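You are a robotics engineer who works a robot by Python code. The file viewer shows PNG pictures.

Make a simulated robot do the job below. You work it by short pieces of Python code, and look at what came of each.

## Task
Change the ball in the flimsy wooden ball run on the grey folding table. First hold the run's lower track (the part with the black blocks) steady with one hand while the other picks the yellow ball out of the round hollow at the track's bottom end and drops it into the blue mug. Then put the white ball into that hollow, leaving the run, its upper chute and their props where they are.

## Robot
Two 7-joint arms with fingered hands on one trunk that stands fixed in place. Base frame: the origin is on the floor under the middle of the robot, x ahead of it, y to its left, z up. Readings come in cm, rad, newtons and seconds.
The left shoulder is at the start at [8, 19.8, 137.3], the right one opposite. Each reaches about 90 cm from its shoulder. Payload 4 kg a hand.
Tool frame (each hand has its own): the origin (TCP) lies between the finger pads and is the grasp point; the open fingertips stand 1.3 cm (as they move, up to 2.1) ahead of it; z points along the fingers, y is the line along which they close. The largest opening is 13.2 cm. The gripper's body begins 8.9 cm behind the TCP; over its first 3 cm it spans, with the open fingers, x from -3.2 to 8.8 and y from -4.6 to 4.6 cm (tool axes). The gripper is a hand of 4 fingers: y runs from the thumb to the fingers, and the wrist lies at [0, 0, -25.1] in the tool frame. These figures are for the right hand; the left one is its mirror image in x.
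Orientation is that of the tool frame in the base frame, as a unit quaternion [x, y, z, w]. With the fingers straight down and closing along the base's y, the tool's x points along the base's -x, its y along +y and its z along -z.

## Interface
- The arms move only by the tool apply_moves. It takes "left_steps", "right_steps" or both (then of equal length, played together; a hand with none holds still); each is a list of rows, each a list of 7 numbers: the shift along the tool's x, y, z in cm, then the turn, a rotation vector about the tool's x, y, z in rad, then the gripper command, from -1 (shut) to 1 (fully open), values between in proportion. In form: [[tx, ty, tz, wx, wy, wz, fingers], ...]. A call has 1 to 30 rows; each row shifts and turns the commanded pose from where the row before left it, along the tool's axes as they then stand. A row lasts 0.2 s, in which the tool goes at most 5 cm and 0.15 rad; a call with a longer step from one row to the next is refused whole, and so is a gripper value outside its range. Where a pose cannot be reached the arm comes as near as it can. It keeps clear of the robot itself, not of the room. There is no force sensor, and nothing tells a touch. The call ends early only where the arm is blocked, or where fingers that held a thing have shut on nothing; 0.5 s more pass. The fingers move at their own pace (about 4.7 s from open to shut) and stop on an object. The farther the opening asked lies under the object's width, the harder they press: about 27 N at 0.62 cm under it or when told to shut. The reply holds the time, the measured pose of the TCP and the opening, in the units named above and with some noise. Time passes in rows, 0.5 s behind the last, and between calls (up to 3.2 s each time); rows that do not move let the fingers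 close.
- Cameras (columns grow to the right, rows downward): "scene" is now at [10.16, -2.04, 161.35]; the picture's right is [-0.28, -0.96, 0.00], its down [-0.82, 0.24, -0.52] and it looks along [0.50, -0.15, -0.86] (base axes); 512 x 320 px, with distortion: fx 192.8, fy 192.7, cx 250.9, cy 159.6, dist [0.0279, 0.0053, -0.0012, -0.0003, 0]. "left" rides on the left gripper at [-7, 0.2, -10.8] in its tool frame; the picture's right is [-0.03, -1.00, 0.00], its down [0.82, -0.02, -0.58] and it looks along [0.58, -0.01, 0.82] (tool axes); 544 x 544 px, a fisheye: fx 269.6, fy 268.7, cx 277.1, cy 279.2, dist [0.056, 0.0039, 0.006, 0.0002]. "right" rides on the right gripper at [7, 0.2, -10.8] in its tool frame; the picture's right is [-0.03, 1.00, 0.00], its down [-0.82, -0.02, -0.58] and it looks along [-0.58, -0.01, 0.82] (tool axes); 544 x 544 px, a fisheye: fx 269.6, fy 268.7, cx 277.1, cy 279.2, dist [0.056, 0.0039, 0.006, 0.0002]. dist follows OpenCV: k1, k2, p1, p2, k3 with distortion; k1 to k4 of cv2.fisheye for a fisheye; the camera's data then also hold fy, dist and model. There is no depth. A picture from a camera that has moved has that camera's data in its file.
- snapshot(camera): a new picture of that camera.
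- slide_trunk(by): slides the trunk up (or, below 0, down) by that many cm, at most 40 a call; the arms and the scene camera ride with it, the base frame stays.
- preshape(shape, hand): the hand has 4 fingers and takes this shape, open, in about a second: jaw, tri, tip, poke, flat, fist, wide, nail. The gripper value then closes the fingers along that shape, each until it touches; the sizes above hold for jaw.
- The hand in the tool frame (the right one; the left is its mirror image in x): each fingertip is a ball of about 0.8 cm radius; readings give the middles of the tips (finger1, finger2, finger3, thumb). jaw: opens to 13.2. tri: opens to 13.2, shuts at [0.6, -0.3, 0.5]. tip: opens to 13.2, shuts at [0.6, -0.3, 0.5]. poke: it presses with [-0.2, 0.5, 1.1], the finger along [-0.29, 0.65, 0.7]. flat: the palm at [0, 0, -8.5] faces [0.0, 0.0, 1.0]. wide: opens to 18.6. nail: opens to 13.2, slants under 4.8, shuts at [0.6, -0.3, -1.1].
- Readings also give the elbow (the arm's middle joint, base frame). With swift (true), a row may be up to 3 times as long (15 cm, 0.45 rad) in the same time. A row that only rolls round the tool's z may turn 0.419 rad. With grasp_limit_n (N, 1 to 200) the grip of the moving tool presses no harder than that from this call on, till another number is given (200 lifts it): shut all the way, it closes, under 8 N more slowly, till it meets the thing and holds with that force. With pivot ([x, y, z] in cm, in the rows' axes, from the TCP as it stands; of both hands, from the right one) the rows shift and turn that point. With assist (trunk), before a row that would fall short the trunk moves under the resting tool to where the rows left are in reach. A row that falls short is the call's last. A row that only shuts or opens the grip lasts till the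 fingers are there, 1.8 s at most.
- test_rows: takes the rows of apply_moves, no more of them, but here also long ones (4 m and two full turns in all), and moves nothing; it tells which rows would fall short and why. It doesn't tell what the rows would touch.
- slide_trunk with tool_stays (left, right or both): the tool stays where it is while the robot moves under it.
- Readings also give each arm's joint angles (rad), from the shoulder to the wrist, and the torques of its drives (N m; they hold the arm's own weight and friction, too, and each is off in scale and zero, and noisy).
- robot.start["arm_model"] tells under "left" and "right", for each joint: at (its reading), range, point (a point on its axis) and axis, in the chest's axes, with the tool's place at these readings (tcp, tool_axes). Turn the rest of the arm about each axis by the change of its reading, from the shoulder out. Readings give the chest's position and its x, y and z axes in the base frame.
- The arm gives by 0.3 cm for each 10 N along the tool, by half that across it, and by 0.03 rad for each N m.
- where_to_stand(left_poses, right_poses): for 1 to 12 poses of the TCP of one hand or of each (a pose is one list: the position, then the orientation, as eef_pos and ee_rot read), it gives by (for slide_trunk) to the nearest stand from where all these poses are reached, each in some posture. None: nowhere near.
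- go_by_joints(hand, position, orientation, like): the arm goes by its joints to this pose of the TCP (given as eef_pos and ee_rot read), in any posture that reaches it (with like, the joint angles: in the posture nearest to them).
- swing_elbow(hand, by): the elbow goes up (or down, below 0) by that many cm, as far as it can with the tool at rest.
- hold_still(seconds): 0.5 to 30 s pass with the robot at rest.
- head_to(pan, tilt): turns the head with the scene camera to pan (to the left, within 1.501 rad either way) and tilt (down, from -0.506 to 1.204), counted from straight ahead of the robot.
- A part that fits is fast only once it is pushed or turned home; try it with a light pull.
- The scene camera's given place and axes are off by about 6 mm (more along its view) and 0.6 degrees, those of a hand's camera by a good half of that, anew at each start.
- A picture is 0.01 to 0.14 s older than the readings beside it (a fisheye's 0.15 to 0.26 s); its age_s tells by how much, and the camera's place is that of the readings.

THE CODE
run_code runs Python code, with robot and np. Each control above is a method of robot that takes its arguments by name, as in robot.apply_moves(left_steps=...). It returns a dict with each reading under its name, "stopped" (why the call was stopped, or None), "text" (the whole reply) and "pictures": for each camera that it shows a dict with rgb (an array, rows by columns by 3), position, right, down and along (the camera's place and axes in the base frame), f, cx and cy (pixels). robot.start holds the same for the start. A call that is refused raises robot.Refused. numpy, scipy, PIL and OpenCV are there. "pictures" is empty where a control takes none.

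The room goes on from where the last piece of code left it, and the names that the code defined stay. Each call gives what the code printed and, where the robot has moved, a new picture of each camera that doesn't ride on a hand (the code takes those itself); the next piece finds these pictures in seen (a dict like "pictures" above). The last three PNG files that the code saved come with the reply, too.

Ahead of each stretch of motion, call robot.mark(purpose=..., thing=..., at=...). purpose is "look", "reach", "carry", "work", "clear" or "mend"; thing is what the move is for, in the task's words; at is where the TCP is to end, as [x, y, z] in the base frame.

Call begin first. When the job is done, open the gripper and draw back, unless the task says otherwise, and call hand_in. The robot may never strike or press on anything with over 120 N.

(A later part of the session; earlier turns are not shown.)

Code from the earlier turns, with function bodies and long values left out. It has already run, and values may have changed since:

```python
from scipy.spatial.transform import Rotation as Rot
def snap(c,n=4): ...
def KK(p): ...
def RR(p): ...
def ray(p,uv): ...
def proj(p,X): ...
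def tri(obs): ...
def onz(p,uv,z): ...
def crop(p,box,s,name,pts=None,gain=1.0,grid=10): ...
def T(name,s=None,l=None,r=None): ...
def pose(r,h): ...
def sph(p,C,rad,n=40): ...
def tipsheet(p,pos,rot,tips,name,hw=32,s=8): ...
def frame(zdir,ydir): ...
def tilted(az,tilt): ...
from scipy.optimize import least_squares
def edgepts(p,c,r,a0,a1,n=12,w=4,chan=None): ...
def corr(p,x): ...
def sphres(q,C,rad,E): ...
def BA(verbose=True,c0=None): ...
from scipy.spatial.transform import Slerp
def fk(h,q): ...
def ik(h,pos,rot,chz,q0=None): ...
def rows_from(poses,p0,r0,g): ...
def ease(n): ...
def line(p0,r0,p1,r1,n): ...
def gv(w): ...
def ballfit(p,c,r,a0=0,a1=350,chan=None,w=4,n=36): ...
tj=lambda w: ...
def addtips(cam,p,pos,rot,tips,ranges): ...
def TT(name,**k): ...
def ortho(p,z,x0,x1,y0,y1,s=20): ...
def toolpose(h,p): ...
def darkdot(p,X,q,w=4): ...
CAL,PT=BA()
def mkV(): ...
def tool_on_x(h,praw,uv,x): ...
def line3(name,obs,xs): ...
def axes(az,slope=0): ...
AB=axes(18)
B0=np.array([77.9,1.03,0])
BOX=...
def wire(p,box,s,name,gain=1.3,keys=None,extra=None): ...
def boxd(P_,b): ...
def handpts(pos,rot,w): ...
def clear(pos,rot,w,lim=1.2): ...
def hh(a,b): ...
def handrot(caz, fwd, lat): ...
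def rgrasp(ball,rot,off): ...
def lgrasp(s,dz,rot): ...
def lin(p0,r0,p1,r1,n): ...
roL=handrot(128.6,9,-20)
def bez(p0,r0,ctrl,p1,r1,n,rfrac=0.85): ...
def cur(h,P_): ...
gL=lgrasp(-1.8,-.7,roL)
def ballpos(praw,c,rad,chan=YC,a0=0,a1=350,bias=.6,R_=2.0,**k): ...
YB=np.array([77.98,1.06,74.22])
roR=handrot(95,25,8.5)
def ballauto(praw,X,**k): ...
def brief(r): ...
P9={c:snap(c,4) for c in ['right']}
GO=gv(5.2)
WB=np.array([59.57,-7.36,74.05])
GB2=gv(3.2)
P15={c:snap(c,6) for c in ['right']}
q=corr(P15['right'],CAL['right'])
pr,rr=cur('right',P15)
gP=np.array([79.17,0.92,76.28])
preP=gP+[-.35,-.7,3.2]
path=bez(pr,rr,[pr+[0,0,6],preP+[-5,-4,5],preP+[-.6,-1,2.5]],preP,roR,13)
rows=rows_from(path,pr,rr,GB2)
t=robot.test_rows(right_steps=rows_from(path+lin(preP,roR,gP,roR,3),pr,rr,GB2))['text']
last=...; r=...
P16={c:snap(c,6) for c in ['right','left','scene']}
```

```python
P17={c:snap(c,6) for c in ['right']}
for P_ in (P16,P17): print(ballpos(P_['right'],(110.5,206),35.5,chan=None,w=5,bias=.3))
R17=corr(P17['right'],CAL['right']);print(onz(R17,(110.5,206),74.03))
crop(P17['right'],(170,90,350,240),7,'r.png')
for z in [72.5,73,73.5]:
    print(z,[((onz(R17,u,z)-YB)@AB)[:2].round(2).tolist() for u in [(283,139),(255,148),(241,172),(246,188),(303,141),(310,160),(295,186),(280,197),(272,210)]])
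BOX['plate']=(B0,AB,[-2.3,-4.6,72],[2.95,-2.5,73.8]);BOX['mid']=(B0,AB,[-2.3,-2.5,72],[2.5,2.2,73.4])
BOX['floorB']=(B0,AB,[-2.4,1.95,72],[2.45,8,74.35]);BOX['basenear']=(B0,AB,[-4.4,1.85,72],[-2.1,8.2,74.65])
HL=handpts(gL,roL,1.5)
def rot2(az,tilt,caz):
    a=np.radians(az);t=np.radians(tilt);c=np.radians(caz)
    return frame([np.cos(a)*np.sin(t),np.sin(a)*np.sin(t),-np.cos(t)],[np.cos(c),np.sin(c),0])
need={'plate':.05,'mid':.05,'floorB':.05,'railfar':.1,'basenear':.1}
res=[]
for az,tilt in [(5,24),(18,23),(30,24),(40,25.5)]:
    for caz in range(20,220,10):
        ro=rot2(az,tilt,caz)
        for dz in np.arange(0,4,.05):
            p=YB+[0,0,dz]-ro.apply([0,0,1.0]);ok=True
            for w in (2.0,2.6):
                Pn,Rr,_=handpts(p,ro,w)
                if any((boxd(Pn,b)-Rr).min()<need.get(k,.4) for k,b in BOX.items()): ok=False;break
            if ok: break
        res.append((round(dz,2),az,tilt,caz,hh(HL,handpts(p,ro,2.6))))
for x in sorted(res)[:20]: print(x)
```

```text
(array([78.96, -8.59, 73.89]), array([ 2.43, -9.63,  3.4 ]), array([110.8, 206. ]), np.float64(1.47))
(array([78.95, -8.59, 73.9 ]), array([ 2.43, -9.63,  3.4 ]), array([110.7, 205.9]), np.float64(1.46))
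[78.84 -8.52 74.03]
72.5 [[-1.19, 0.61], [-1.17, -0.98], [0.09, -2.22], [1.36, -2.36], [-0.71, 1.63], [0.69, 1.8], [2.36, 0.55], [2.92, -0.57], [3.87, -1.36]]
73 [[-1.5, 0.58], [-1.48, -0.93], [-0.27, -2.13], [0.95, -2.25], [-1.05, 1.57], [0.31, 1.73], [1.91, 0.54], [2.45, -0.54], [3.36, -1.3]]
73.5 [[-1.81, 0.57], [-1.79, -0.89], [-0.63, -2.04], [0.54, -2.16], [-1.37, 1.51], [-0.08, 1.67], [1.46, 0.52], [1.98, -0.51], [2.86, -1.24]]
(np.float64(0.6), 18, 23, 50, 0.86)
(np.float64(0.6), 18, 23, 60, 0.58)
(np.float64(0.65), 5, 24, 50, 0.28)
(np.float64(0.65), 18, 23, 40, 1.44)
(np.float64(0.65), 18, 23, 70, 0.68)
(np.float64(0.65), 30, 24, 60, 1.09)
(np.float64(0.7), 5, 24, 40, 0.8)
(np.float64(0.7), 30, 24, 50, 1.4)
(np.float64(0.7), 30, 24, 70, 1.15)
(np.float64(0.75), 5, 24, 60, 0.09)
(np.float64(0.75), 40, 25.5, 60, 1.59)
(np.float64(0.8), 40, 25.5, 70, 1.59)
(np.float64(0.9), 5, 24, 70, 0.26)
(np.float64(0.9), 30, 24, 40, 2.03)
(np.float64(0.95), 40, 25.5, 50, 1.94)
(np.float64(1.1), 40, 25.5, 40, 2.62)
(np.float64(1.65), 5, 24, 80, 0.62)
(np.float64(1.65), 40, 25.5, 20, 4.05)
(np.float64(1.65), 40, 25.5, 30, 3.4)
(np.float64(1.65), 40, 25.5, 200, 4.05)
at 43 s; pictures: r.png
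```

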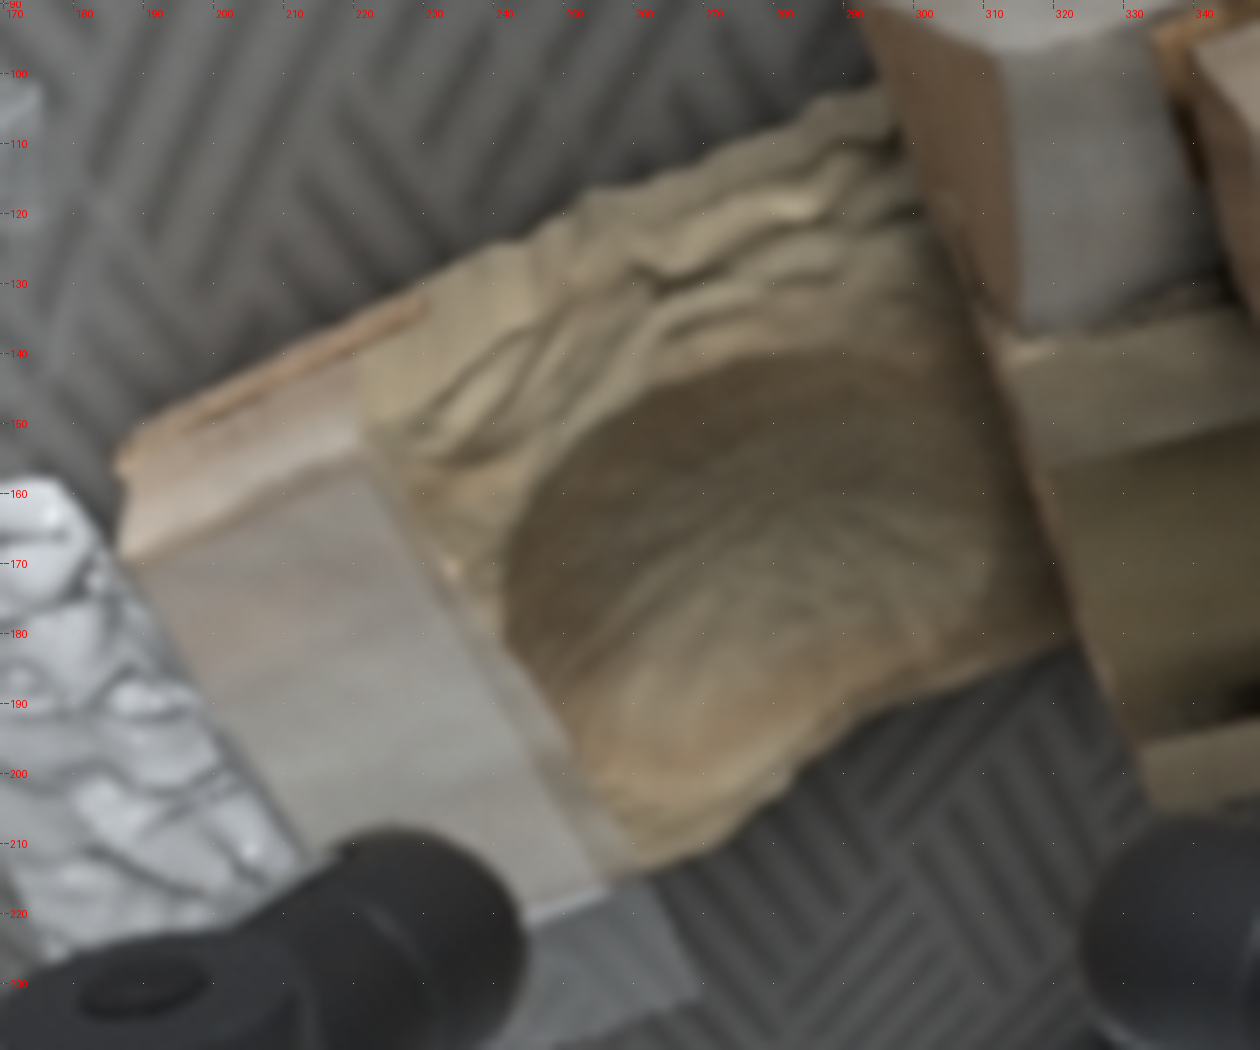

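```python
WB=np.array([78.95,-8.5,74.05])
roC=rot2(26,24,52);zC=roC.apply([0,0,1])
gW=WB-zC*1.0;preW=gW-zC*3.8
pr,rr=cur('right',P17)
path=bez(pr,rr,[pr+[-.5,-3,1.8],preW+[-.8,.8,2.8]],preW,roC,11,rfrac=.95)
GO=gv(4.6)
for p_,r_ in path+lin(preW,roC,gW,roC,3):
    Pn,Rr,_=handpts(p_,r_,3.1);print(p_.round(1),round((np.linalg.norm(Pn-WB,axis=1)-Rr-2).min(),2),clear(p_,r_,3.1,lim=2),hh(HL,(Pn,Rr)))
gP=YB+[0,0,.65]-zC*1.0
rows=rows_from(path,pr,rr,GO)
t=robot.test_rows(right_steps=rows_from(path+[(gW,roC),(gW+[0,0,3],roC),(gP+[0,0,2.5],roC),(gP,roC)],pr,rr,GO))['text'];print(t,np.linalg.norm(np.array(rows)[:,3:6],axis=1).max())
if t.startswith('every'):
    robot.mark(purpose='mend',thing='white ball',at=[float(v) for v in gW])
    r=robot.apply_moves(right_steps=rows);last=r;brief(r)
    P18={c:snap(c,6) for c in ['right']}
    print(toolpose('right',P18['right'])[0],preW)
    print(ballauto(P18['right'],WB,w=9,chan=None,a0=-210,a1=30,bias=.3))
    q=corr(P18['right'],CAL['right']);crop(q,(130,80,450,380),4,'r.png',pts=sph(q,WB,2,12))
```

```text
[78.8 -0.1 79.5] 3.74 {} 1.88
[78.6 -0.8 79.8] 3.64 {} 2.55
[78.4 -1.9 80.2] 3.44 {} 3.53
[78.1 -3.2 80.5] 3.21 {} 4.79
[77.7 -4.6 80.6] 3.08 {} 6.17
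[77.4 -6.  80.5] 2.97 {} 7.57
[77.1 -7.3 80.3] 3.03 {} 8.83
[77.  -8.2 79.8] 3.1 {} 9.83
[77.  -8.9 79.3] 3.07 {} 10.54
[77.1 -9.2 78.8] 2.94 {} 10.96
[77.2 -9.4 78.4] 2.8 {} 11.1
[77.7 -9.1 77.3] 1.9 {} 10.85
[78.1 -8.9 76.1] 1.2 {} 10.66
[78.6 -8.7 75. ] 0.82 {'plate': 1.35} 10.56
every row is in reach
right fingertips at the last pose, as now bent (base frame): [[77.7, 3.8, 75.9], [80.5, 1.6, 76.5], [78.0, -2.1, 74.8], [75.2, 0.1, 74.1]] 0.08751457479764067
45.2 None
left [76.7, 11.9, 76.81] 1.35 [[-1.76, 1.17, 0.55], [1.73, 1.45, 0.5], [1.78, -1.3, 0.45], [-1.88, -1.48, 0.5]] [-0.71, 14.81, 19.7, 9.29, 0.03, -0.04, -0.09]
right [77.3, -9.49, 78.47] 4.59 [[1.73, 3.15, 0.46], [-1.71, 3.14, 0.53], [-1.8, -3.1, 0.46], [1.87, -3.13, 0.53]] [1.05, 19.34, 13.56, 7.55, 0.0, -0.17, 0.14]
[]
[77.24078306 -9.56088699 78.51571935] [77.19525213 -9.35584772 78.4350182 ]
(array([78.63, -8.59, 74.15]), array([ 0.36, -0.1 ,  4.67]), array([281.6, 220.2]), np.float64(1.99))
at 45 s; pictures: scene, r.png
```

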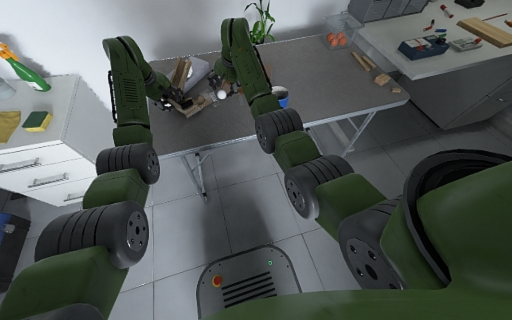

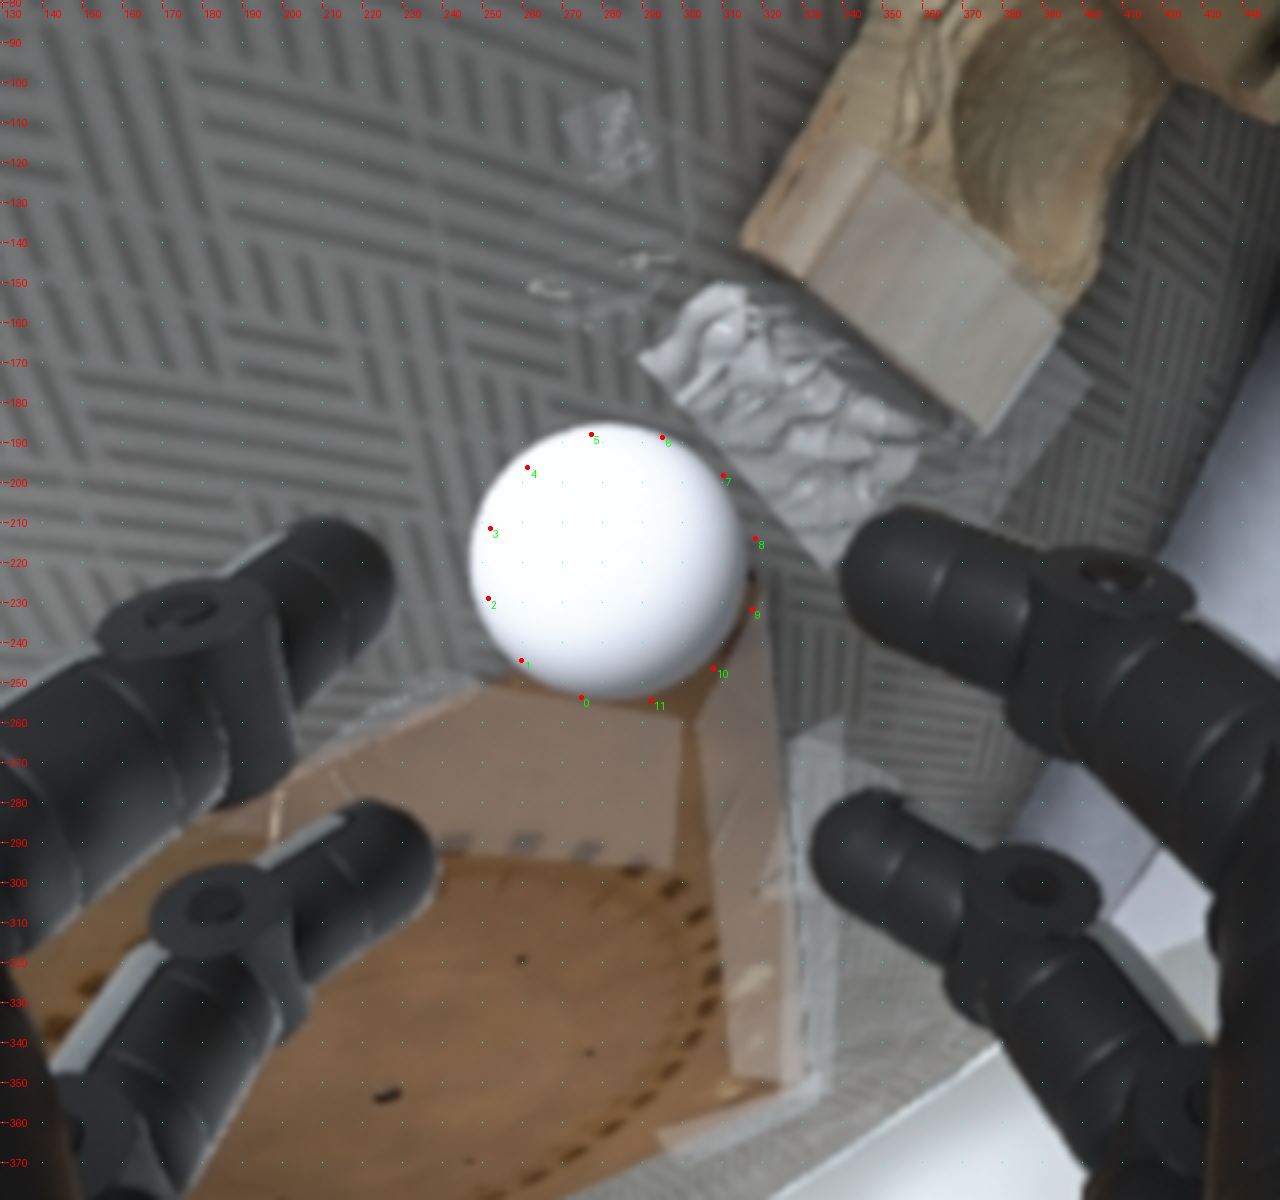

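```python
d=np.array([.34,-.1,3.72]);e=np.diff(np.r_[0,ease(5)])
r=robot.apply_moves(right_steps=[[float(v) for v in d*k]+[0,0,0,GO] for k in e]);last=r;brief(r)
P19={c:snap(c,6) for c in ['right']}
pp,ro=toolpose('right',P19['right']);X=pp+ro.apply([0,0,.95])
print(ballauto(P19['right'],X,w=6,chan=None,a0=-260,a1=-40,bias=.3))
q=corr(P19['right'],CAL['right']);crop(q,(150,130,450,380),4,'r.png',pts=sph(q,X,2,12))
```

```text
46.6 None
left [76.7, 11.9, 76.81] 1.35 [[-1.76, 1.17, 0.55], [1.73, 1.45, 0.5], [1.78, -1.3, 0.45], [-1.88, -1.48, 0.5]] [-1.07, 15.07, 19.43, 8.68, 0.02, -0.1, -0.1]
right [78.3, -8.78, 74.88] 4.59 [[1.73, 3.15, 0.46], [-1.71, 3.14, 0.53], [-1.8, -3.1, 0.46], [1.87, -3.13, 0.53]] [1.19, 19.38, 12.5, 7.12, 0.03, -0.23, 0.21]
[]
(array([78.82, -8.62, 74.01]), array([-0.1 ,  0.04,  1.09]), array([286.1, 258.7]), np.float64(0.14))
at 47 s; pictures: scene, r.png
```

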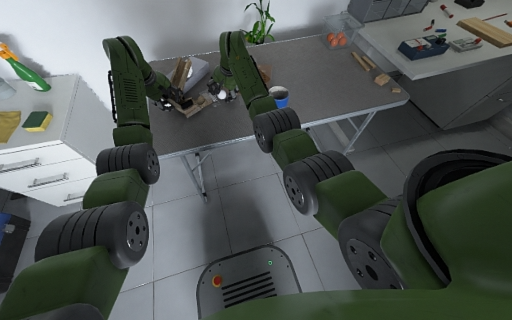

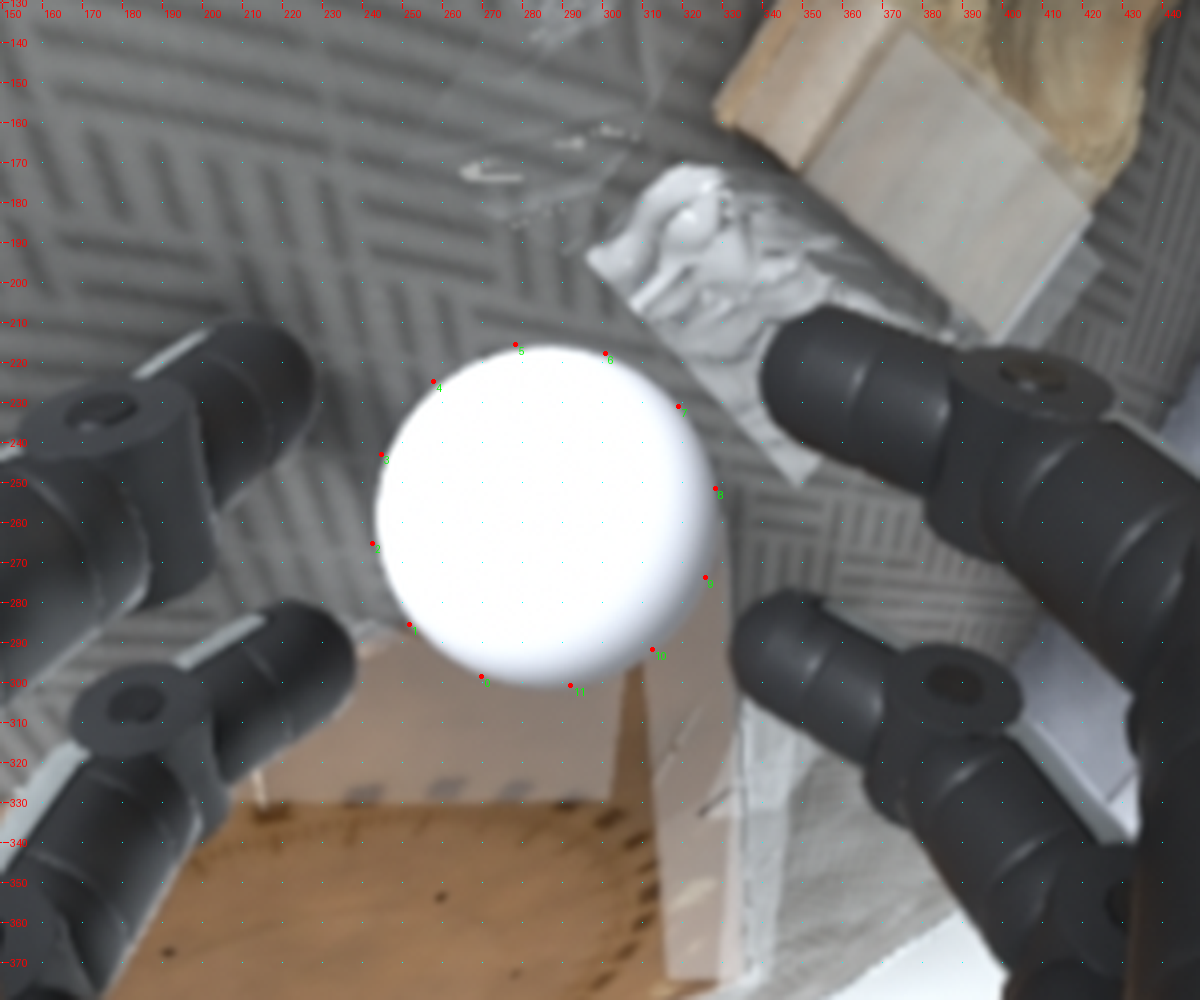

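```python
r=robot.apply_moves(right_steps=[[0,0,0,0,0,0,-1]],grasp_limit_n=4);last=r;brief(r)
P20={c:snap(c,6) for c in ['right']}
pp,ro=toolpose('right',P20['right']);X=pp+ro.apply([0,0,.95])
print(ballauto(P20['right'],X,w=5,chan=None,a0=-260,a1=-60,bias=.3))
q=corr(P20['right'],CAL['right']);crop(q,(150,130,450,380),4,'r.png',pts=sph(q,X,2,12))
```

```text
48.4 None
left [76.7, 11.9, 76.81] 1.35 [[-1.76, 1.17, 0.55], [1.73, 1.45, 0.5], [1.78, -1.3, 0.45], [-1.88, -1.48, 0.5]] [-0.63, 14.37, 19.74, 9.22, -0.06, -0.01, -0.12]
right [78.3, -8.8, 74.88] 2.02 [[1.82, 1.71, 0.45], [-1.76, 1.8, 0.5], [-1.74, -1.88, 0.56], [1.92, -1.54, 0.44]] [0.76, 19.85, 12.96, 7.16, 0.03, -0.2, 0.16]
[]
(array([78.62, -8.63, 74.09]), array([ 0.03, -0.02,  0.93]), array([284.9, 258. ]), np.float64(1.91))
at 48 s; pictures: scene, r.png
```

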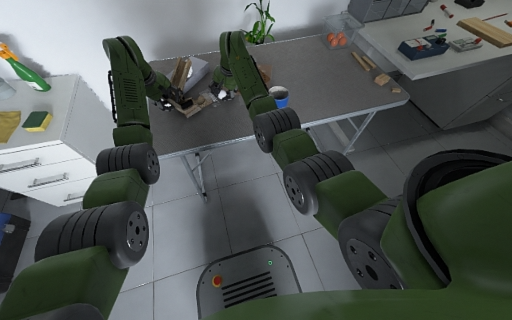

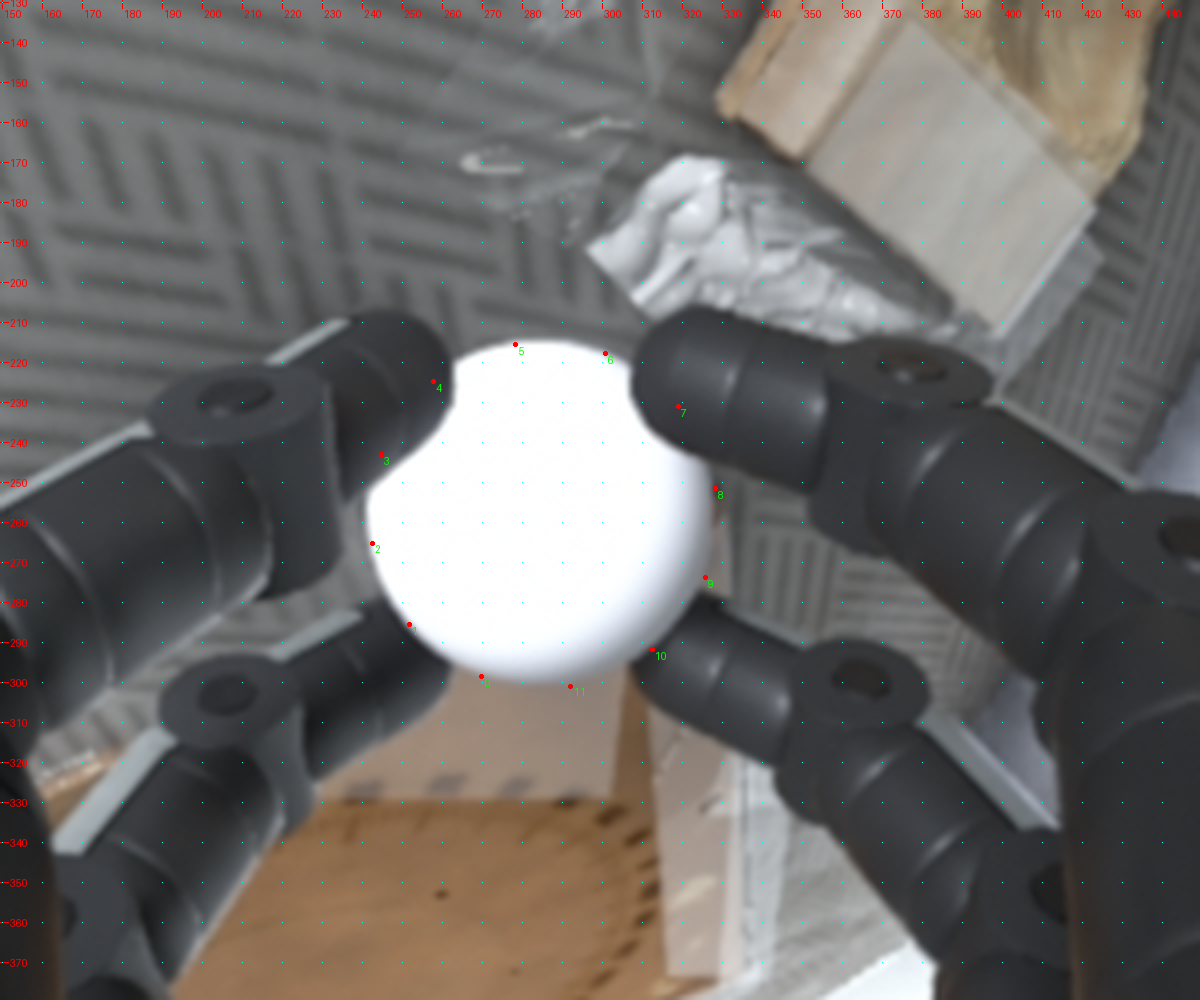

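```python
pr,rr=cur('right',P20);BT=np.array([-.03,0,1.05])
gP=YB+[0,0,.6]-roC.apply(BT);preP=gP+[-.1,-.25,1.5]
path=bez(pr,rr,[pr+[0,0,4.5],preP+[-.3,-3,2.2]],preP,roC,12)
for p_,r_ in path+lin(preP,roC,gP,roC,2):
    b=p_+r_.apply(BT);print(b.round(1),round(boxd(b[None],BOX['plate'])[0]-2,1),clear(p_,r_,1.8,lim=1.5),hh(HL,handpts(p_,r_,1.8)))
rows=rows_from(path,pr,rr,-1);t=robot.test_rows(right_steps=rows)['text'];print(t)
if t.startswith('every'):
    robot.mark(purpose='carry',thing='white ball',at=[float(v) for v in gP])
    r=robot.apply_moves(right_steps=rows);last=r;brief(r)
    P21={c:snap(c,6) for c in ['right','left']}
    pp,ro=toolpose('right',P21['right']);print(pp,preP);X=pp+ro.apply([0,0,.95])
    print(ballauto(P21['right'],X,w=5,chan=None,a0=-290,a1=-180,bias=.3))
    q=corr(P21['right'],CAL['right']);wire(q,(150,100,470,380),4,'r.png',keys=['plate','b1','railfar'],gain=1.1)
```

```text
[78.7 -8.6 74.5] 2.9 {} 11.11
[78.7 -8.4 75.3] 2.9 {} 10.88
[78.6 -8.  76.1] 2.8 {} 10.45
[78.5 -7.3 76.8] 2.6 {} 9.76
[78.3 -6.3 77.3] 2.3 {} 8.79
[78.2 -5.  77.7] 2.1 {} 7.58
[78.  -3.7 77.7] 1.9 {} 6.24
[77.9 -2.4 77.6] 1.8 {} 4.91
[77.8 -1.2 77.3] 1.5 {} 3.71
[77.8 -0.3 76.9] 1.4 {} 2.74
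[77.8  0.4 76.6] 1.4 {} 2.05
[77.9  0.8 76.3] 1.4 {'floorB': 1.49, 'basenear': 1.22} 1.63
[77.9  0.9 75.6] 1.0 {'plate': 1.17, 'floorB': 0.99, 'railfar': 1.43, 'basenear': 0.79, 'mid': 0.89} 1.5
[78.   1.1 74.8] 0.7 {'inner': 1.48, 'plate': 0.42, 'floorB': 0.47, 'railfar': 0.88, 'basenear': 0.63, 'mid': 0.14} 1.43
every row is in reach
right fingertips at the last pose, as now bent (base frame): [[77.2, 3.2, 77.1], [80.0, 1.1, 77.8], [78.1, -1.7, 76.5], [75.4, 0.7, 75.9]]
51.1 None
left [76.7, 11.91, 76.81] 1.35 [[-1.76, 1.17, 0.55], [1.82, 1.4, 0.63], [1.78, -1.3, 0.45], [-1.8, -1.55, 0.49]] [-0.31, 14.81, 19.68, 9.0, -0.2, -0.11, -0.16]
right [77.56, 0.75, 77.45] 2.04 [[1.82, 1.71, 0.45], [-1.76, 1.8, 0.5], [-1.74, -1.88, 0.56], [1.92, -1.54, 0.44]] [0.84, 19.92, 13.47, 7.63, -0.03, -0.17, 0.19]
[]
[77.43639061  0.90924517 77.46509529] [77.47294638  0.64091111 77.2734759 ]
(array([78.5 ,  0.72, 75.82]), array([-0.63, -0.19,  1.86]), array([281.2, 260. ]), np.float64(0.44))
at 51 s; pictures: scene, r.png
```

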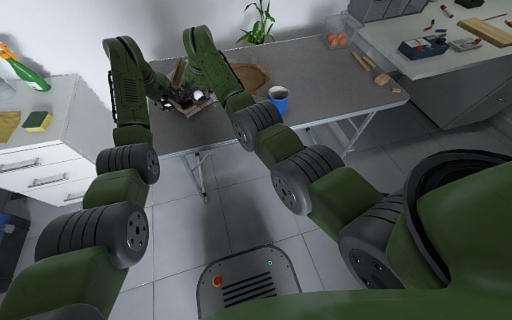

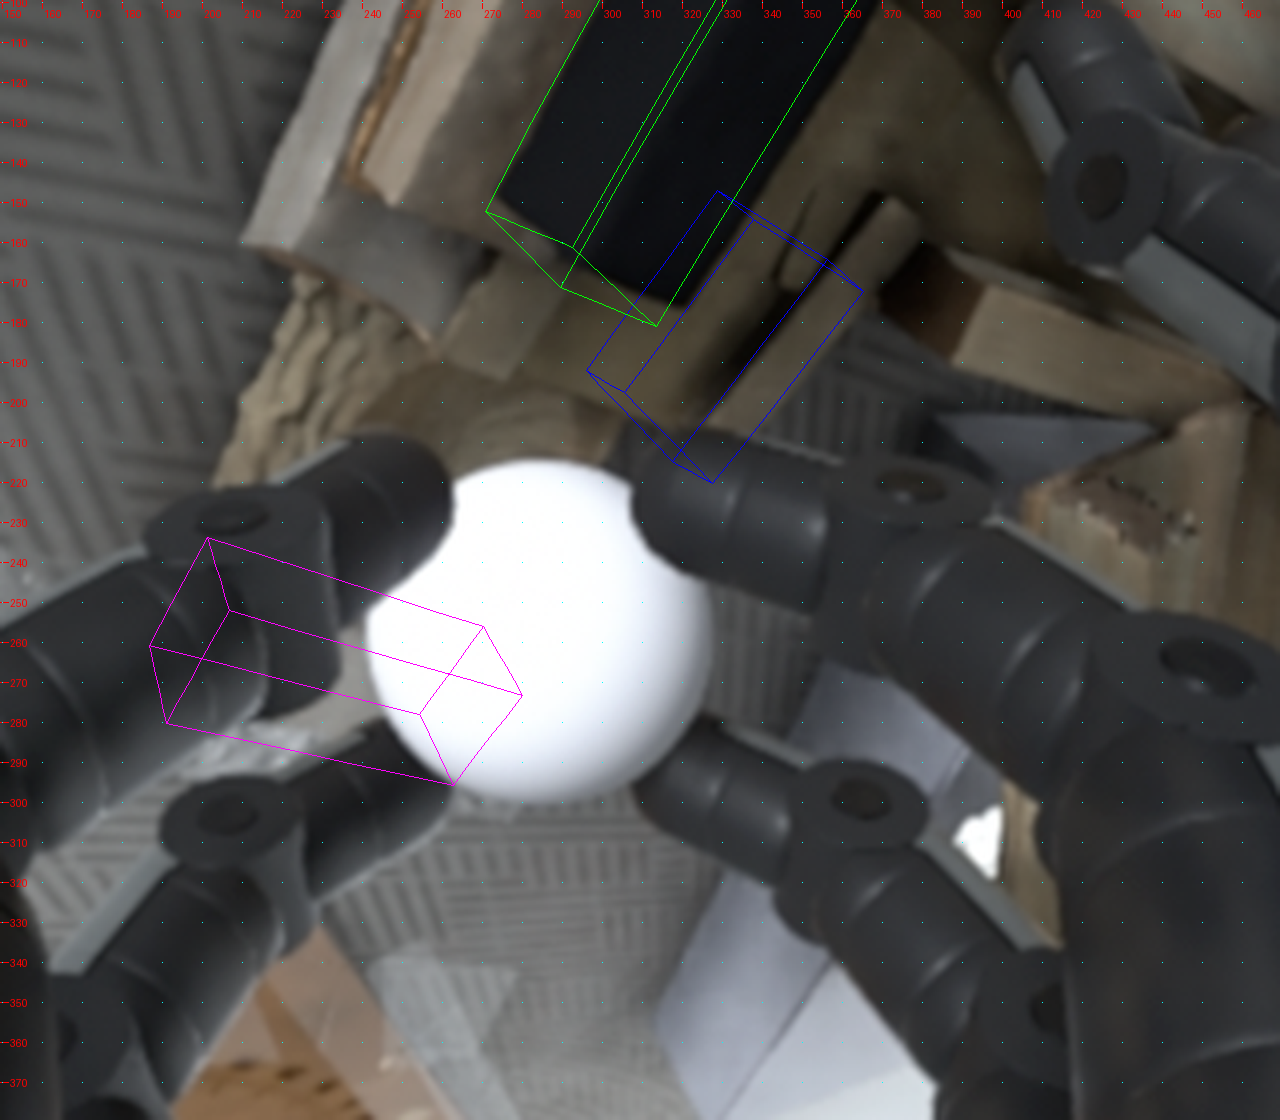

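```python
LM=[((74.55,3.97,77.67),(317,173.5)),((76.47,2.61,74.27),(276,194)),((75.45,2.15,74.4),(258,187)),((78.63,6.59,76.74),(387.5,190)),((77.89,7.46,76.66),(396,171)),((73.16,1.67,74.67),(225,147.5))]
def locate(q,LM):
    f=lambda d:np.r_[np.concatenate([proj(q,np.array(X)-d)[0]-u for X,u in LM])/2.5,d/.3]
    s=least_squares(f,np.zeros(3));print((s.fun[:-3]*2.5).round(1));return s.x
d=locate(q,LM);print(d.round(2),(pp+d).round(2),last['right_eef_pos'],gP.round(2))
# the same for the picture taken while the yellow ball was being pinched
q9=corr(P9['right'],CAL['right'])
d9=locate(q9,[((74.55,3.97,77.67),(409,223)),((76.47,2.61,74.27),(323,193)),((75.45,2.15,74.4),(318,174)),((73.16,1.67,74.67),(318,125.5)),((73.64,3.52,77.67),(409,200))]);print(d9.round(2),(np.array([78.15,1.11,74.21])+d9).round(2))
```

```text
[-0.1 -1.8  3.1 -3.9  2.5 -3.  -0.1  0.1  0.  -3.3 -4.2 11.8]
[ 0.17 -0.29  0.04] [77.61  0.62 77.5 ] [77.56, 0.75, 77.45] [77.57  0.89 75.77]
[-1.  -1.   1.   0.4  0.5  1.9  0.4 -1.4 -0.5  0.1]
[-0.01  0.07 -0.2 ] [78.14  1.18 74.01]
at 51 s; pictures: none, as the robot has not moved
```

```python
pr,rr=cur('right',P21)
r=robot.apply_moves(right_steps=rows_from(line(pr,rr,pr+[.02,.1,-1.75],rr,4),pr,rr,-1));last=r;brief(r)
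P22={c:snap(c,6) for c in ['right','left','scene']}
print(toolpose('right',P22['right'])[0])
crop(P22['right'],(150,100,470,380),4,'r.png',gain=1.2)
crop(corr(P22['left'],CAL['left']),(250,190,450,390),5,'l.png',gain=1.3,pts=sph(corr(P22['left'],CAL['left']),YB,2,16))
qs=corr(P22['scene'],CAL['scene']);crop(qs,(165,70,235,125),14,'s.png',gain=1.3,pts=sph(qs,YB,2,8))
```

```text
52.4 None
left [76.7, 11.91, 76.81] 1.35 [[-1.76, 1.17, 0.55], [1.82, 1.4, 0.63], [1.78, -1.3, 0.45], [-1.8, -1.55, 0.49]] [0.08, 14.85, 19.38, 9.11, -0.17, -0.17, -0.11]
right [77.51, 0.81, 75.5] 1.99 [[1.82, 1.71, 0.45], [-1.76, 1.8, 0.5], [-1.88, -1.78, 0.48], [1.75, -1.74, 0.49]] [0.45, 19.62, 13.03, 7.43, -0.02, -0.16, 0.18]
[]
[77.4765989   0.93934263 75.711585  ]
at 52 s; pictures: scene, r.png, l.png, s.png
```

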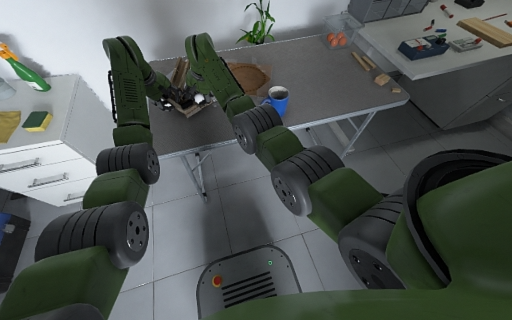

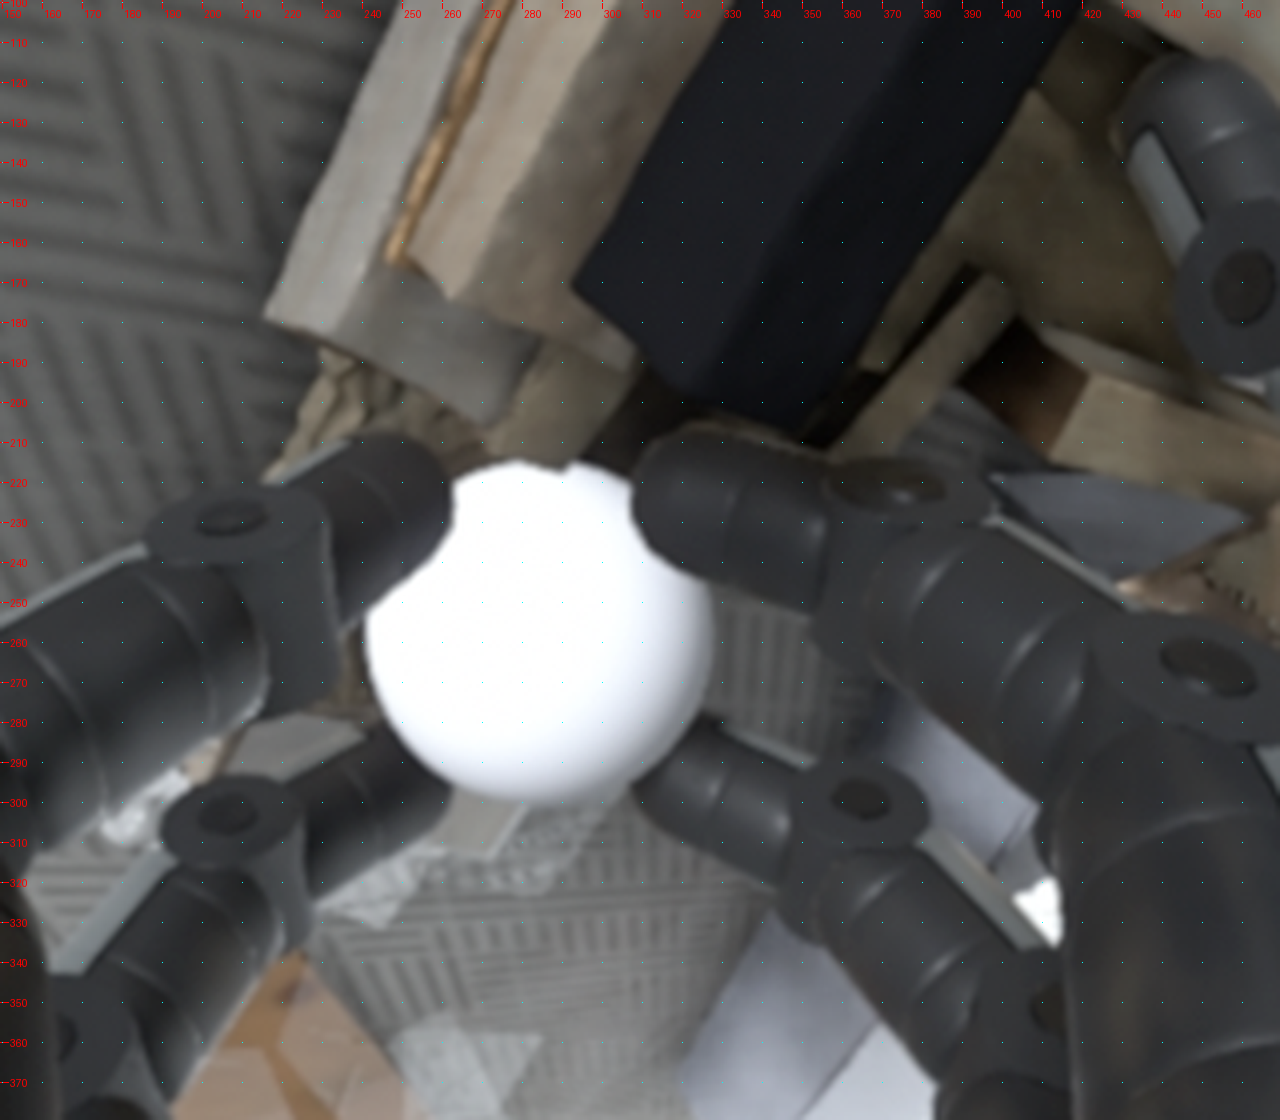

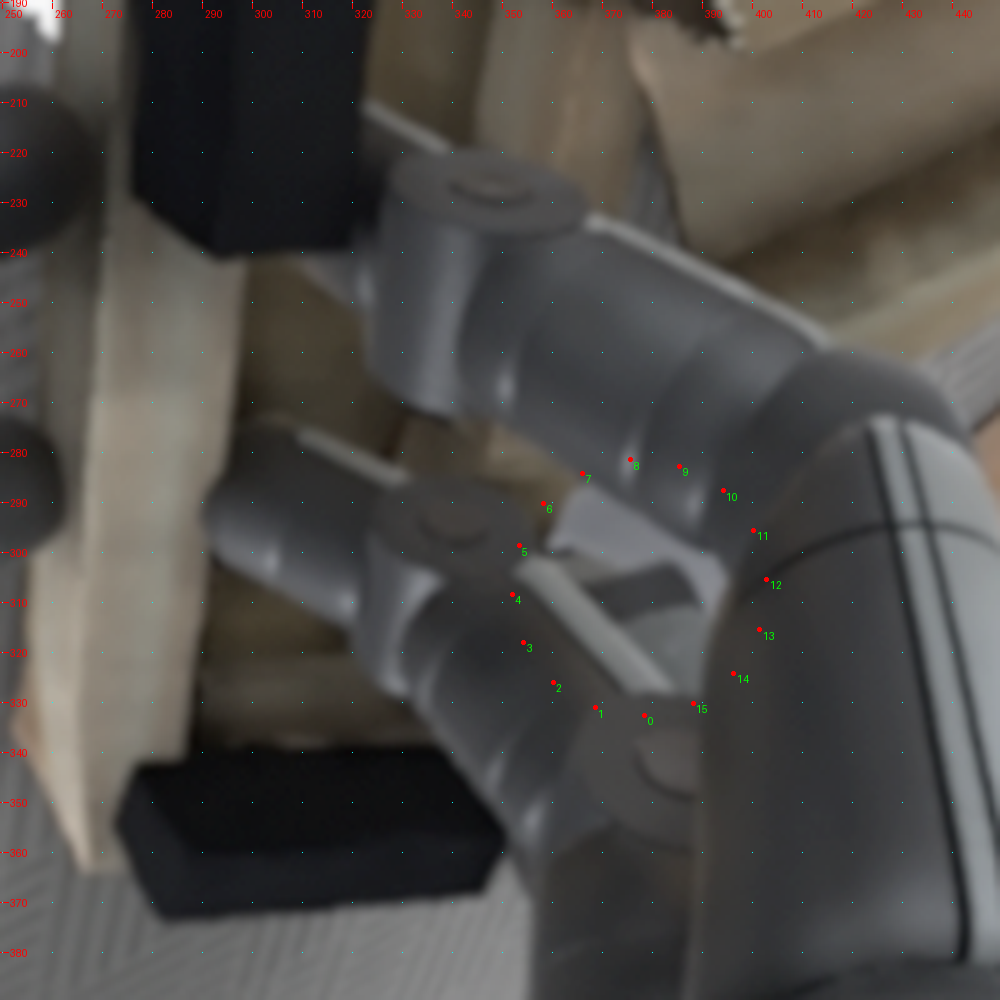

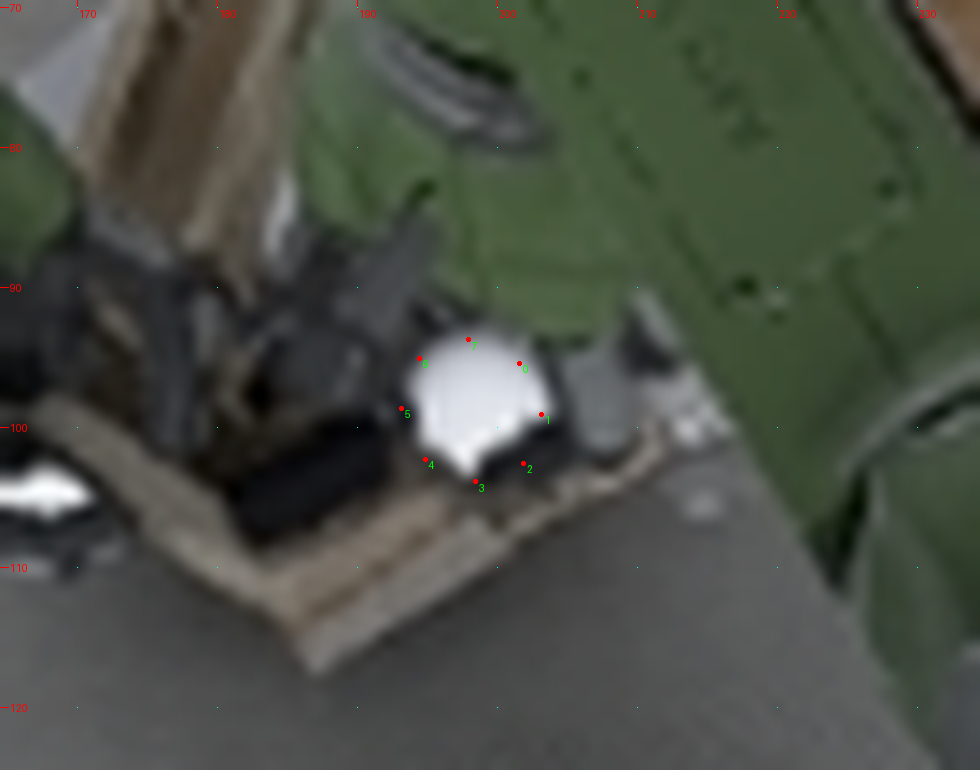

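```python
pr,rr=cur('right',P22)
print(clear(pr,rr,2.7),hh(HL,handpts(pr,rr,2.7)))
robot.mark(purpose='clear',thing='white ball',at=[72.5,-3.5,87.5])
GO=gv(3.8)
r=robot.apply_moves(right_steps=[[0,0,0,0,0,0,GO]]);last=r;brief(r)
P23={c:snap(c,6) for c in ['right','scene']}
print(ballauto(P23['right'],YB,w=6,chan=None,a0=10,a1=190,bias=.3))
crop(P23['right'],(150,100,470,380),4,'r.png',gain=1.2)
qs=corr(P23['scene'],CAL['scene']);crop(qs,(165,70,235,125),14,'s.png',gain=1.3,pts=sph(qs,YB,2,8))
```

```text
{'inner': 1.13, 'plate': -0.08, 'floorB': 0.63, 'railfar': 0.55, 'basenear': 1.13, 'mid': 0.21} 1.11
53.9 None
left [76.7, 11.91, 76.81] 1.35 [[-1.76, 1.17, 0.55], [1.82, 1.4, 0.63], [1.78, -1.3, 0.45], [-1.8, -1.55, 0.49]] [-0.22, 14.94, 19.36, 9.05, -0.27, -0.11, -0.12]
right [77.5, 0.83, 75.55] 3.74 [[1.78, 2.73, 0.51], [-1.82, 2.71, 0.5], [-1.76, -2.61, 0.44], [1.93, -2.73, 0.47]] [1.17, 19.51, 11.99, 6.43, -0.18, -0.07, 0.19]
[]
(array([77.87,  1.17, 74.5 ]), array([ 0.04, -0.08,  1.33]), array([283.5, 253.6]), np.float64(1.48))
at 54 s; pictures: scene, r.png, s.png
```

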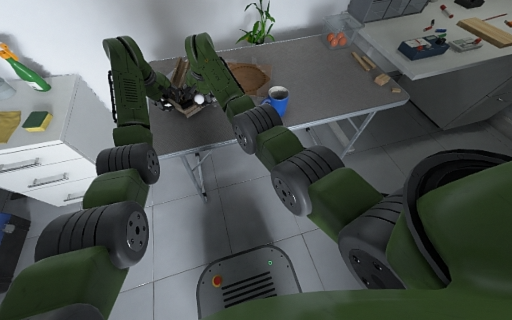

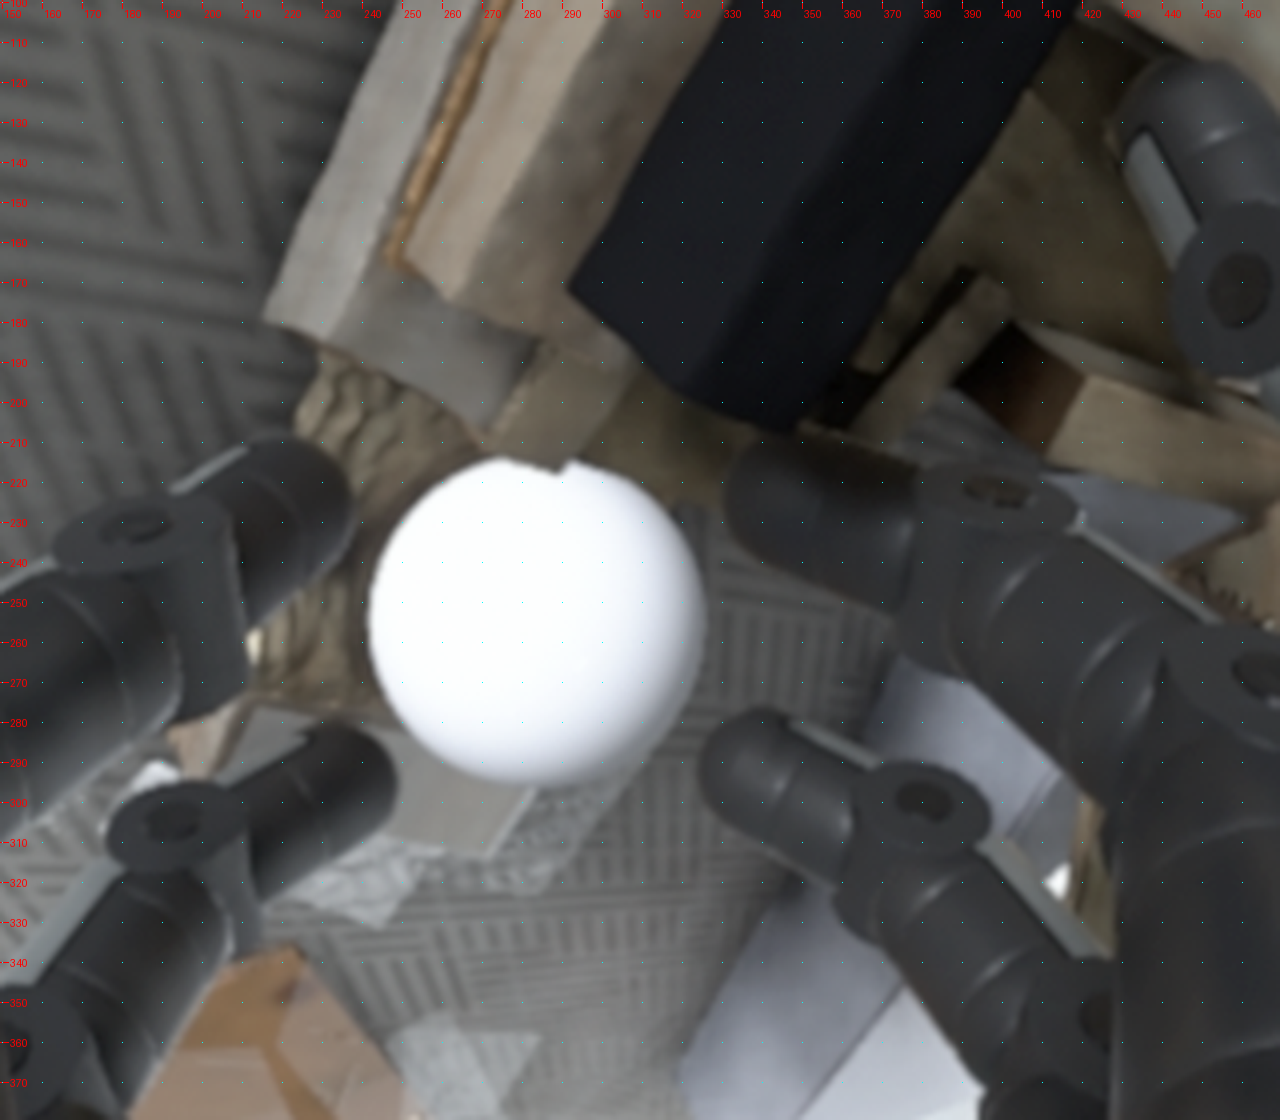

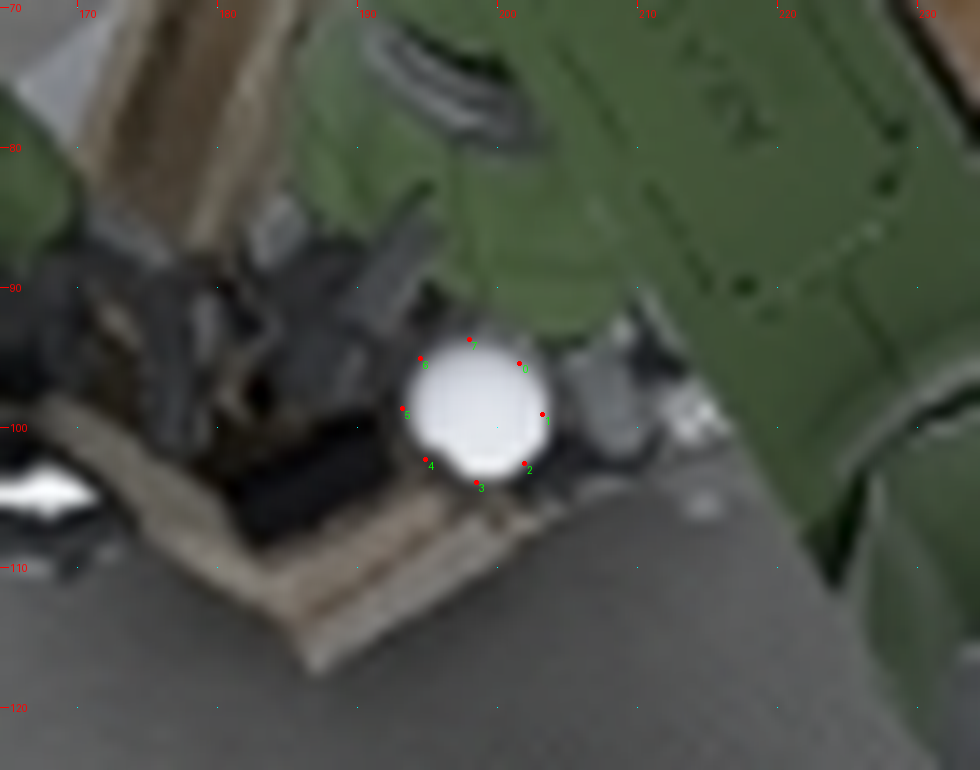

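```python
pr,rr=cur('right',P23)
endR=np.array([70.5,-7,90.]);roE=rot2(15,24,70)
sl=Slerp([0,1],Rot.concatenate([rr,roE]))
path=[(p_,sl(np.clip((i-2)/8,0,1))) for i,(p_,_) in enumerate(bez(pr,rr,[pr+[-.9,-.6,4],pr+[-3,-2.5,10]],endR,rr,11))]
g=[GO]*4+[1]*7
for (p_,r_),w in zip(path,[2.7]*4+[3,3.3,3.6,3.9,4.2,4.5,7.4]):
    Pn,Rr,_=handpts(p_,r_,w);print(p_.round(1),round((np.linalg.norm(Pn-YB,axis=1)-Rr-2).min(),2),clear(p_,r_,w,lim=1.5),hh(HL,(Pn,Rr)))
rowsR=rows_from(path,pr,rr,g);rowsL=[[0,0,0,0,0,0,-1]]*5+[[0,0,0,0,0,0,gv(2.7)]]*6
t=robot.test_rows(left_steps=rowsL,right_steps=rowsR)['text'];print(t)
if t.startswith('every'):
    robot.mark(purpose='clear',thing='white ball and lower track',at=[float(v) for v in endR])
    r=robot.apply_moves(left_steps=rowsL,right_steps=rowsR);last=r;brief(r)
    P24={c:snap(c,6) for c in ['right','left']}
    wire(corr(P24['left'],CAL['left']),(170,110,430,370),4,'l.png',keys=['outer','inner','b1'])
    q=corr(P24['right'],CAL['right']);crop(q,(230,60,480,310),4,'r.png',gain=1.1,pts=sph(q,YB,2,10))
```

```text
[77.3  0.8 76.2] 0.67 {'plate': 0.55, 'floorB': 1.25, 'railfar': 1.16, 'basenear': 1.16, 'mid': 0.72} 1.11
[77.1  0.6 77.2] 1.14 {'plate': 1.49, 'basenear': 1.4} 1.27
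[76.7  0.3 78.5] 2.09 {} 1.63
[76.2 -0.2 80. ] 3.55 {} 2.07
[75.5 -0.8 81.8] 5.39 {} 2.8
[74.7 -1.7 83.6] 7.27 {} 3.96
[73.8 -2.8 85.4] 9.22 {} 5.21
[72.8 -4.  87. ] 11.09 {} 6.45
[71.9 -5.2 88.4] 12.77 {} 7.79
[71.  -6.3 89.4] 14.1 {} 9.04
[70.5 -7.  90. ] 14.96 {} 7.68
every row is in reach
left fingertips at the last pose, as now bent (base frame): [[77.5, 13.9, 76.2], [74.7, 11.7, 75.6], [76.3, 9.7, 76.5], [79.1, 11.8, 77.1]]
right fingertips at the last pose, as now bent (base frame): [[69.8, -3.9, 89.4], [73.0, -5.1, 90.6], [71.6, -10.1, 89.4], [68.3, -8.9, 88.2]]
56.5 None
left [76.69, 11.91, 76.83] 2.64 [[-1.75, 2.12, 0.49], [1.79, 2.13, 0.49], [1.81, -2.17, 0.6], [-1.82, -2.14, 0.49]] [-1.06, 14.6, 19.56, 8.93, -0.09, -0.11, -0.15]
right [70.43, -7.06, 89.92] 12.96 [[1.82, 7.39, 0.45], [-1.81, 7.41, 0.46], [-1.76, -7.46, 0.45], [1.91, -7.38, 0.52]] [0.92, 18.02, 12.05, 6.35, -0.19, -0.11, 0.15]
[]
at 57 s; pictures: scene, l.png, r.png
```

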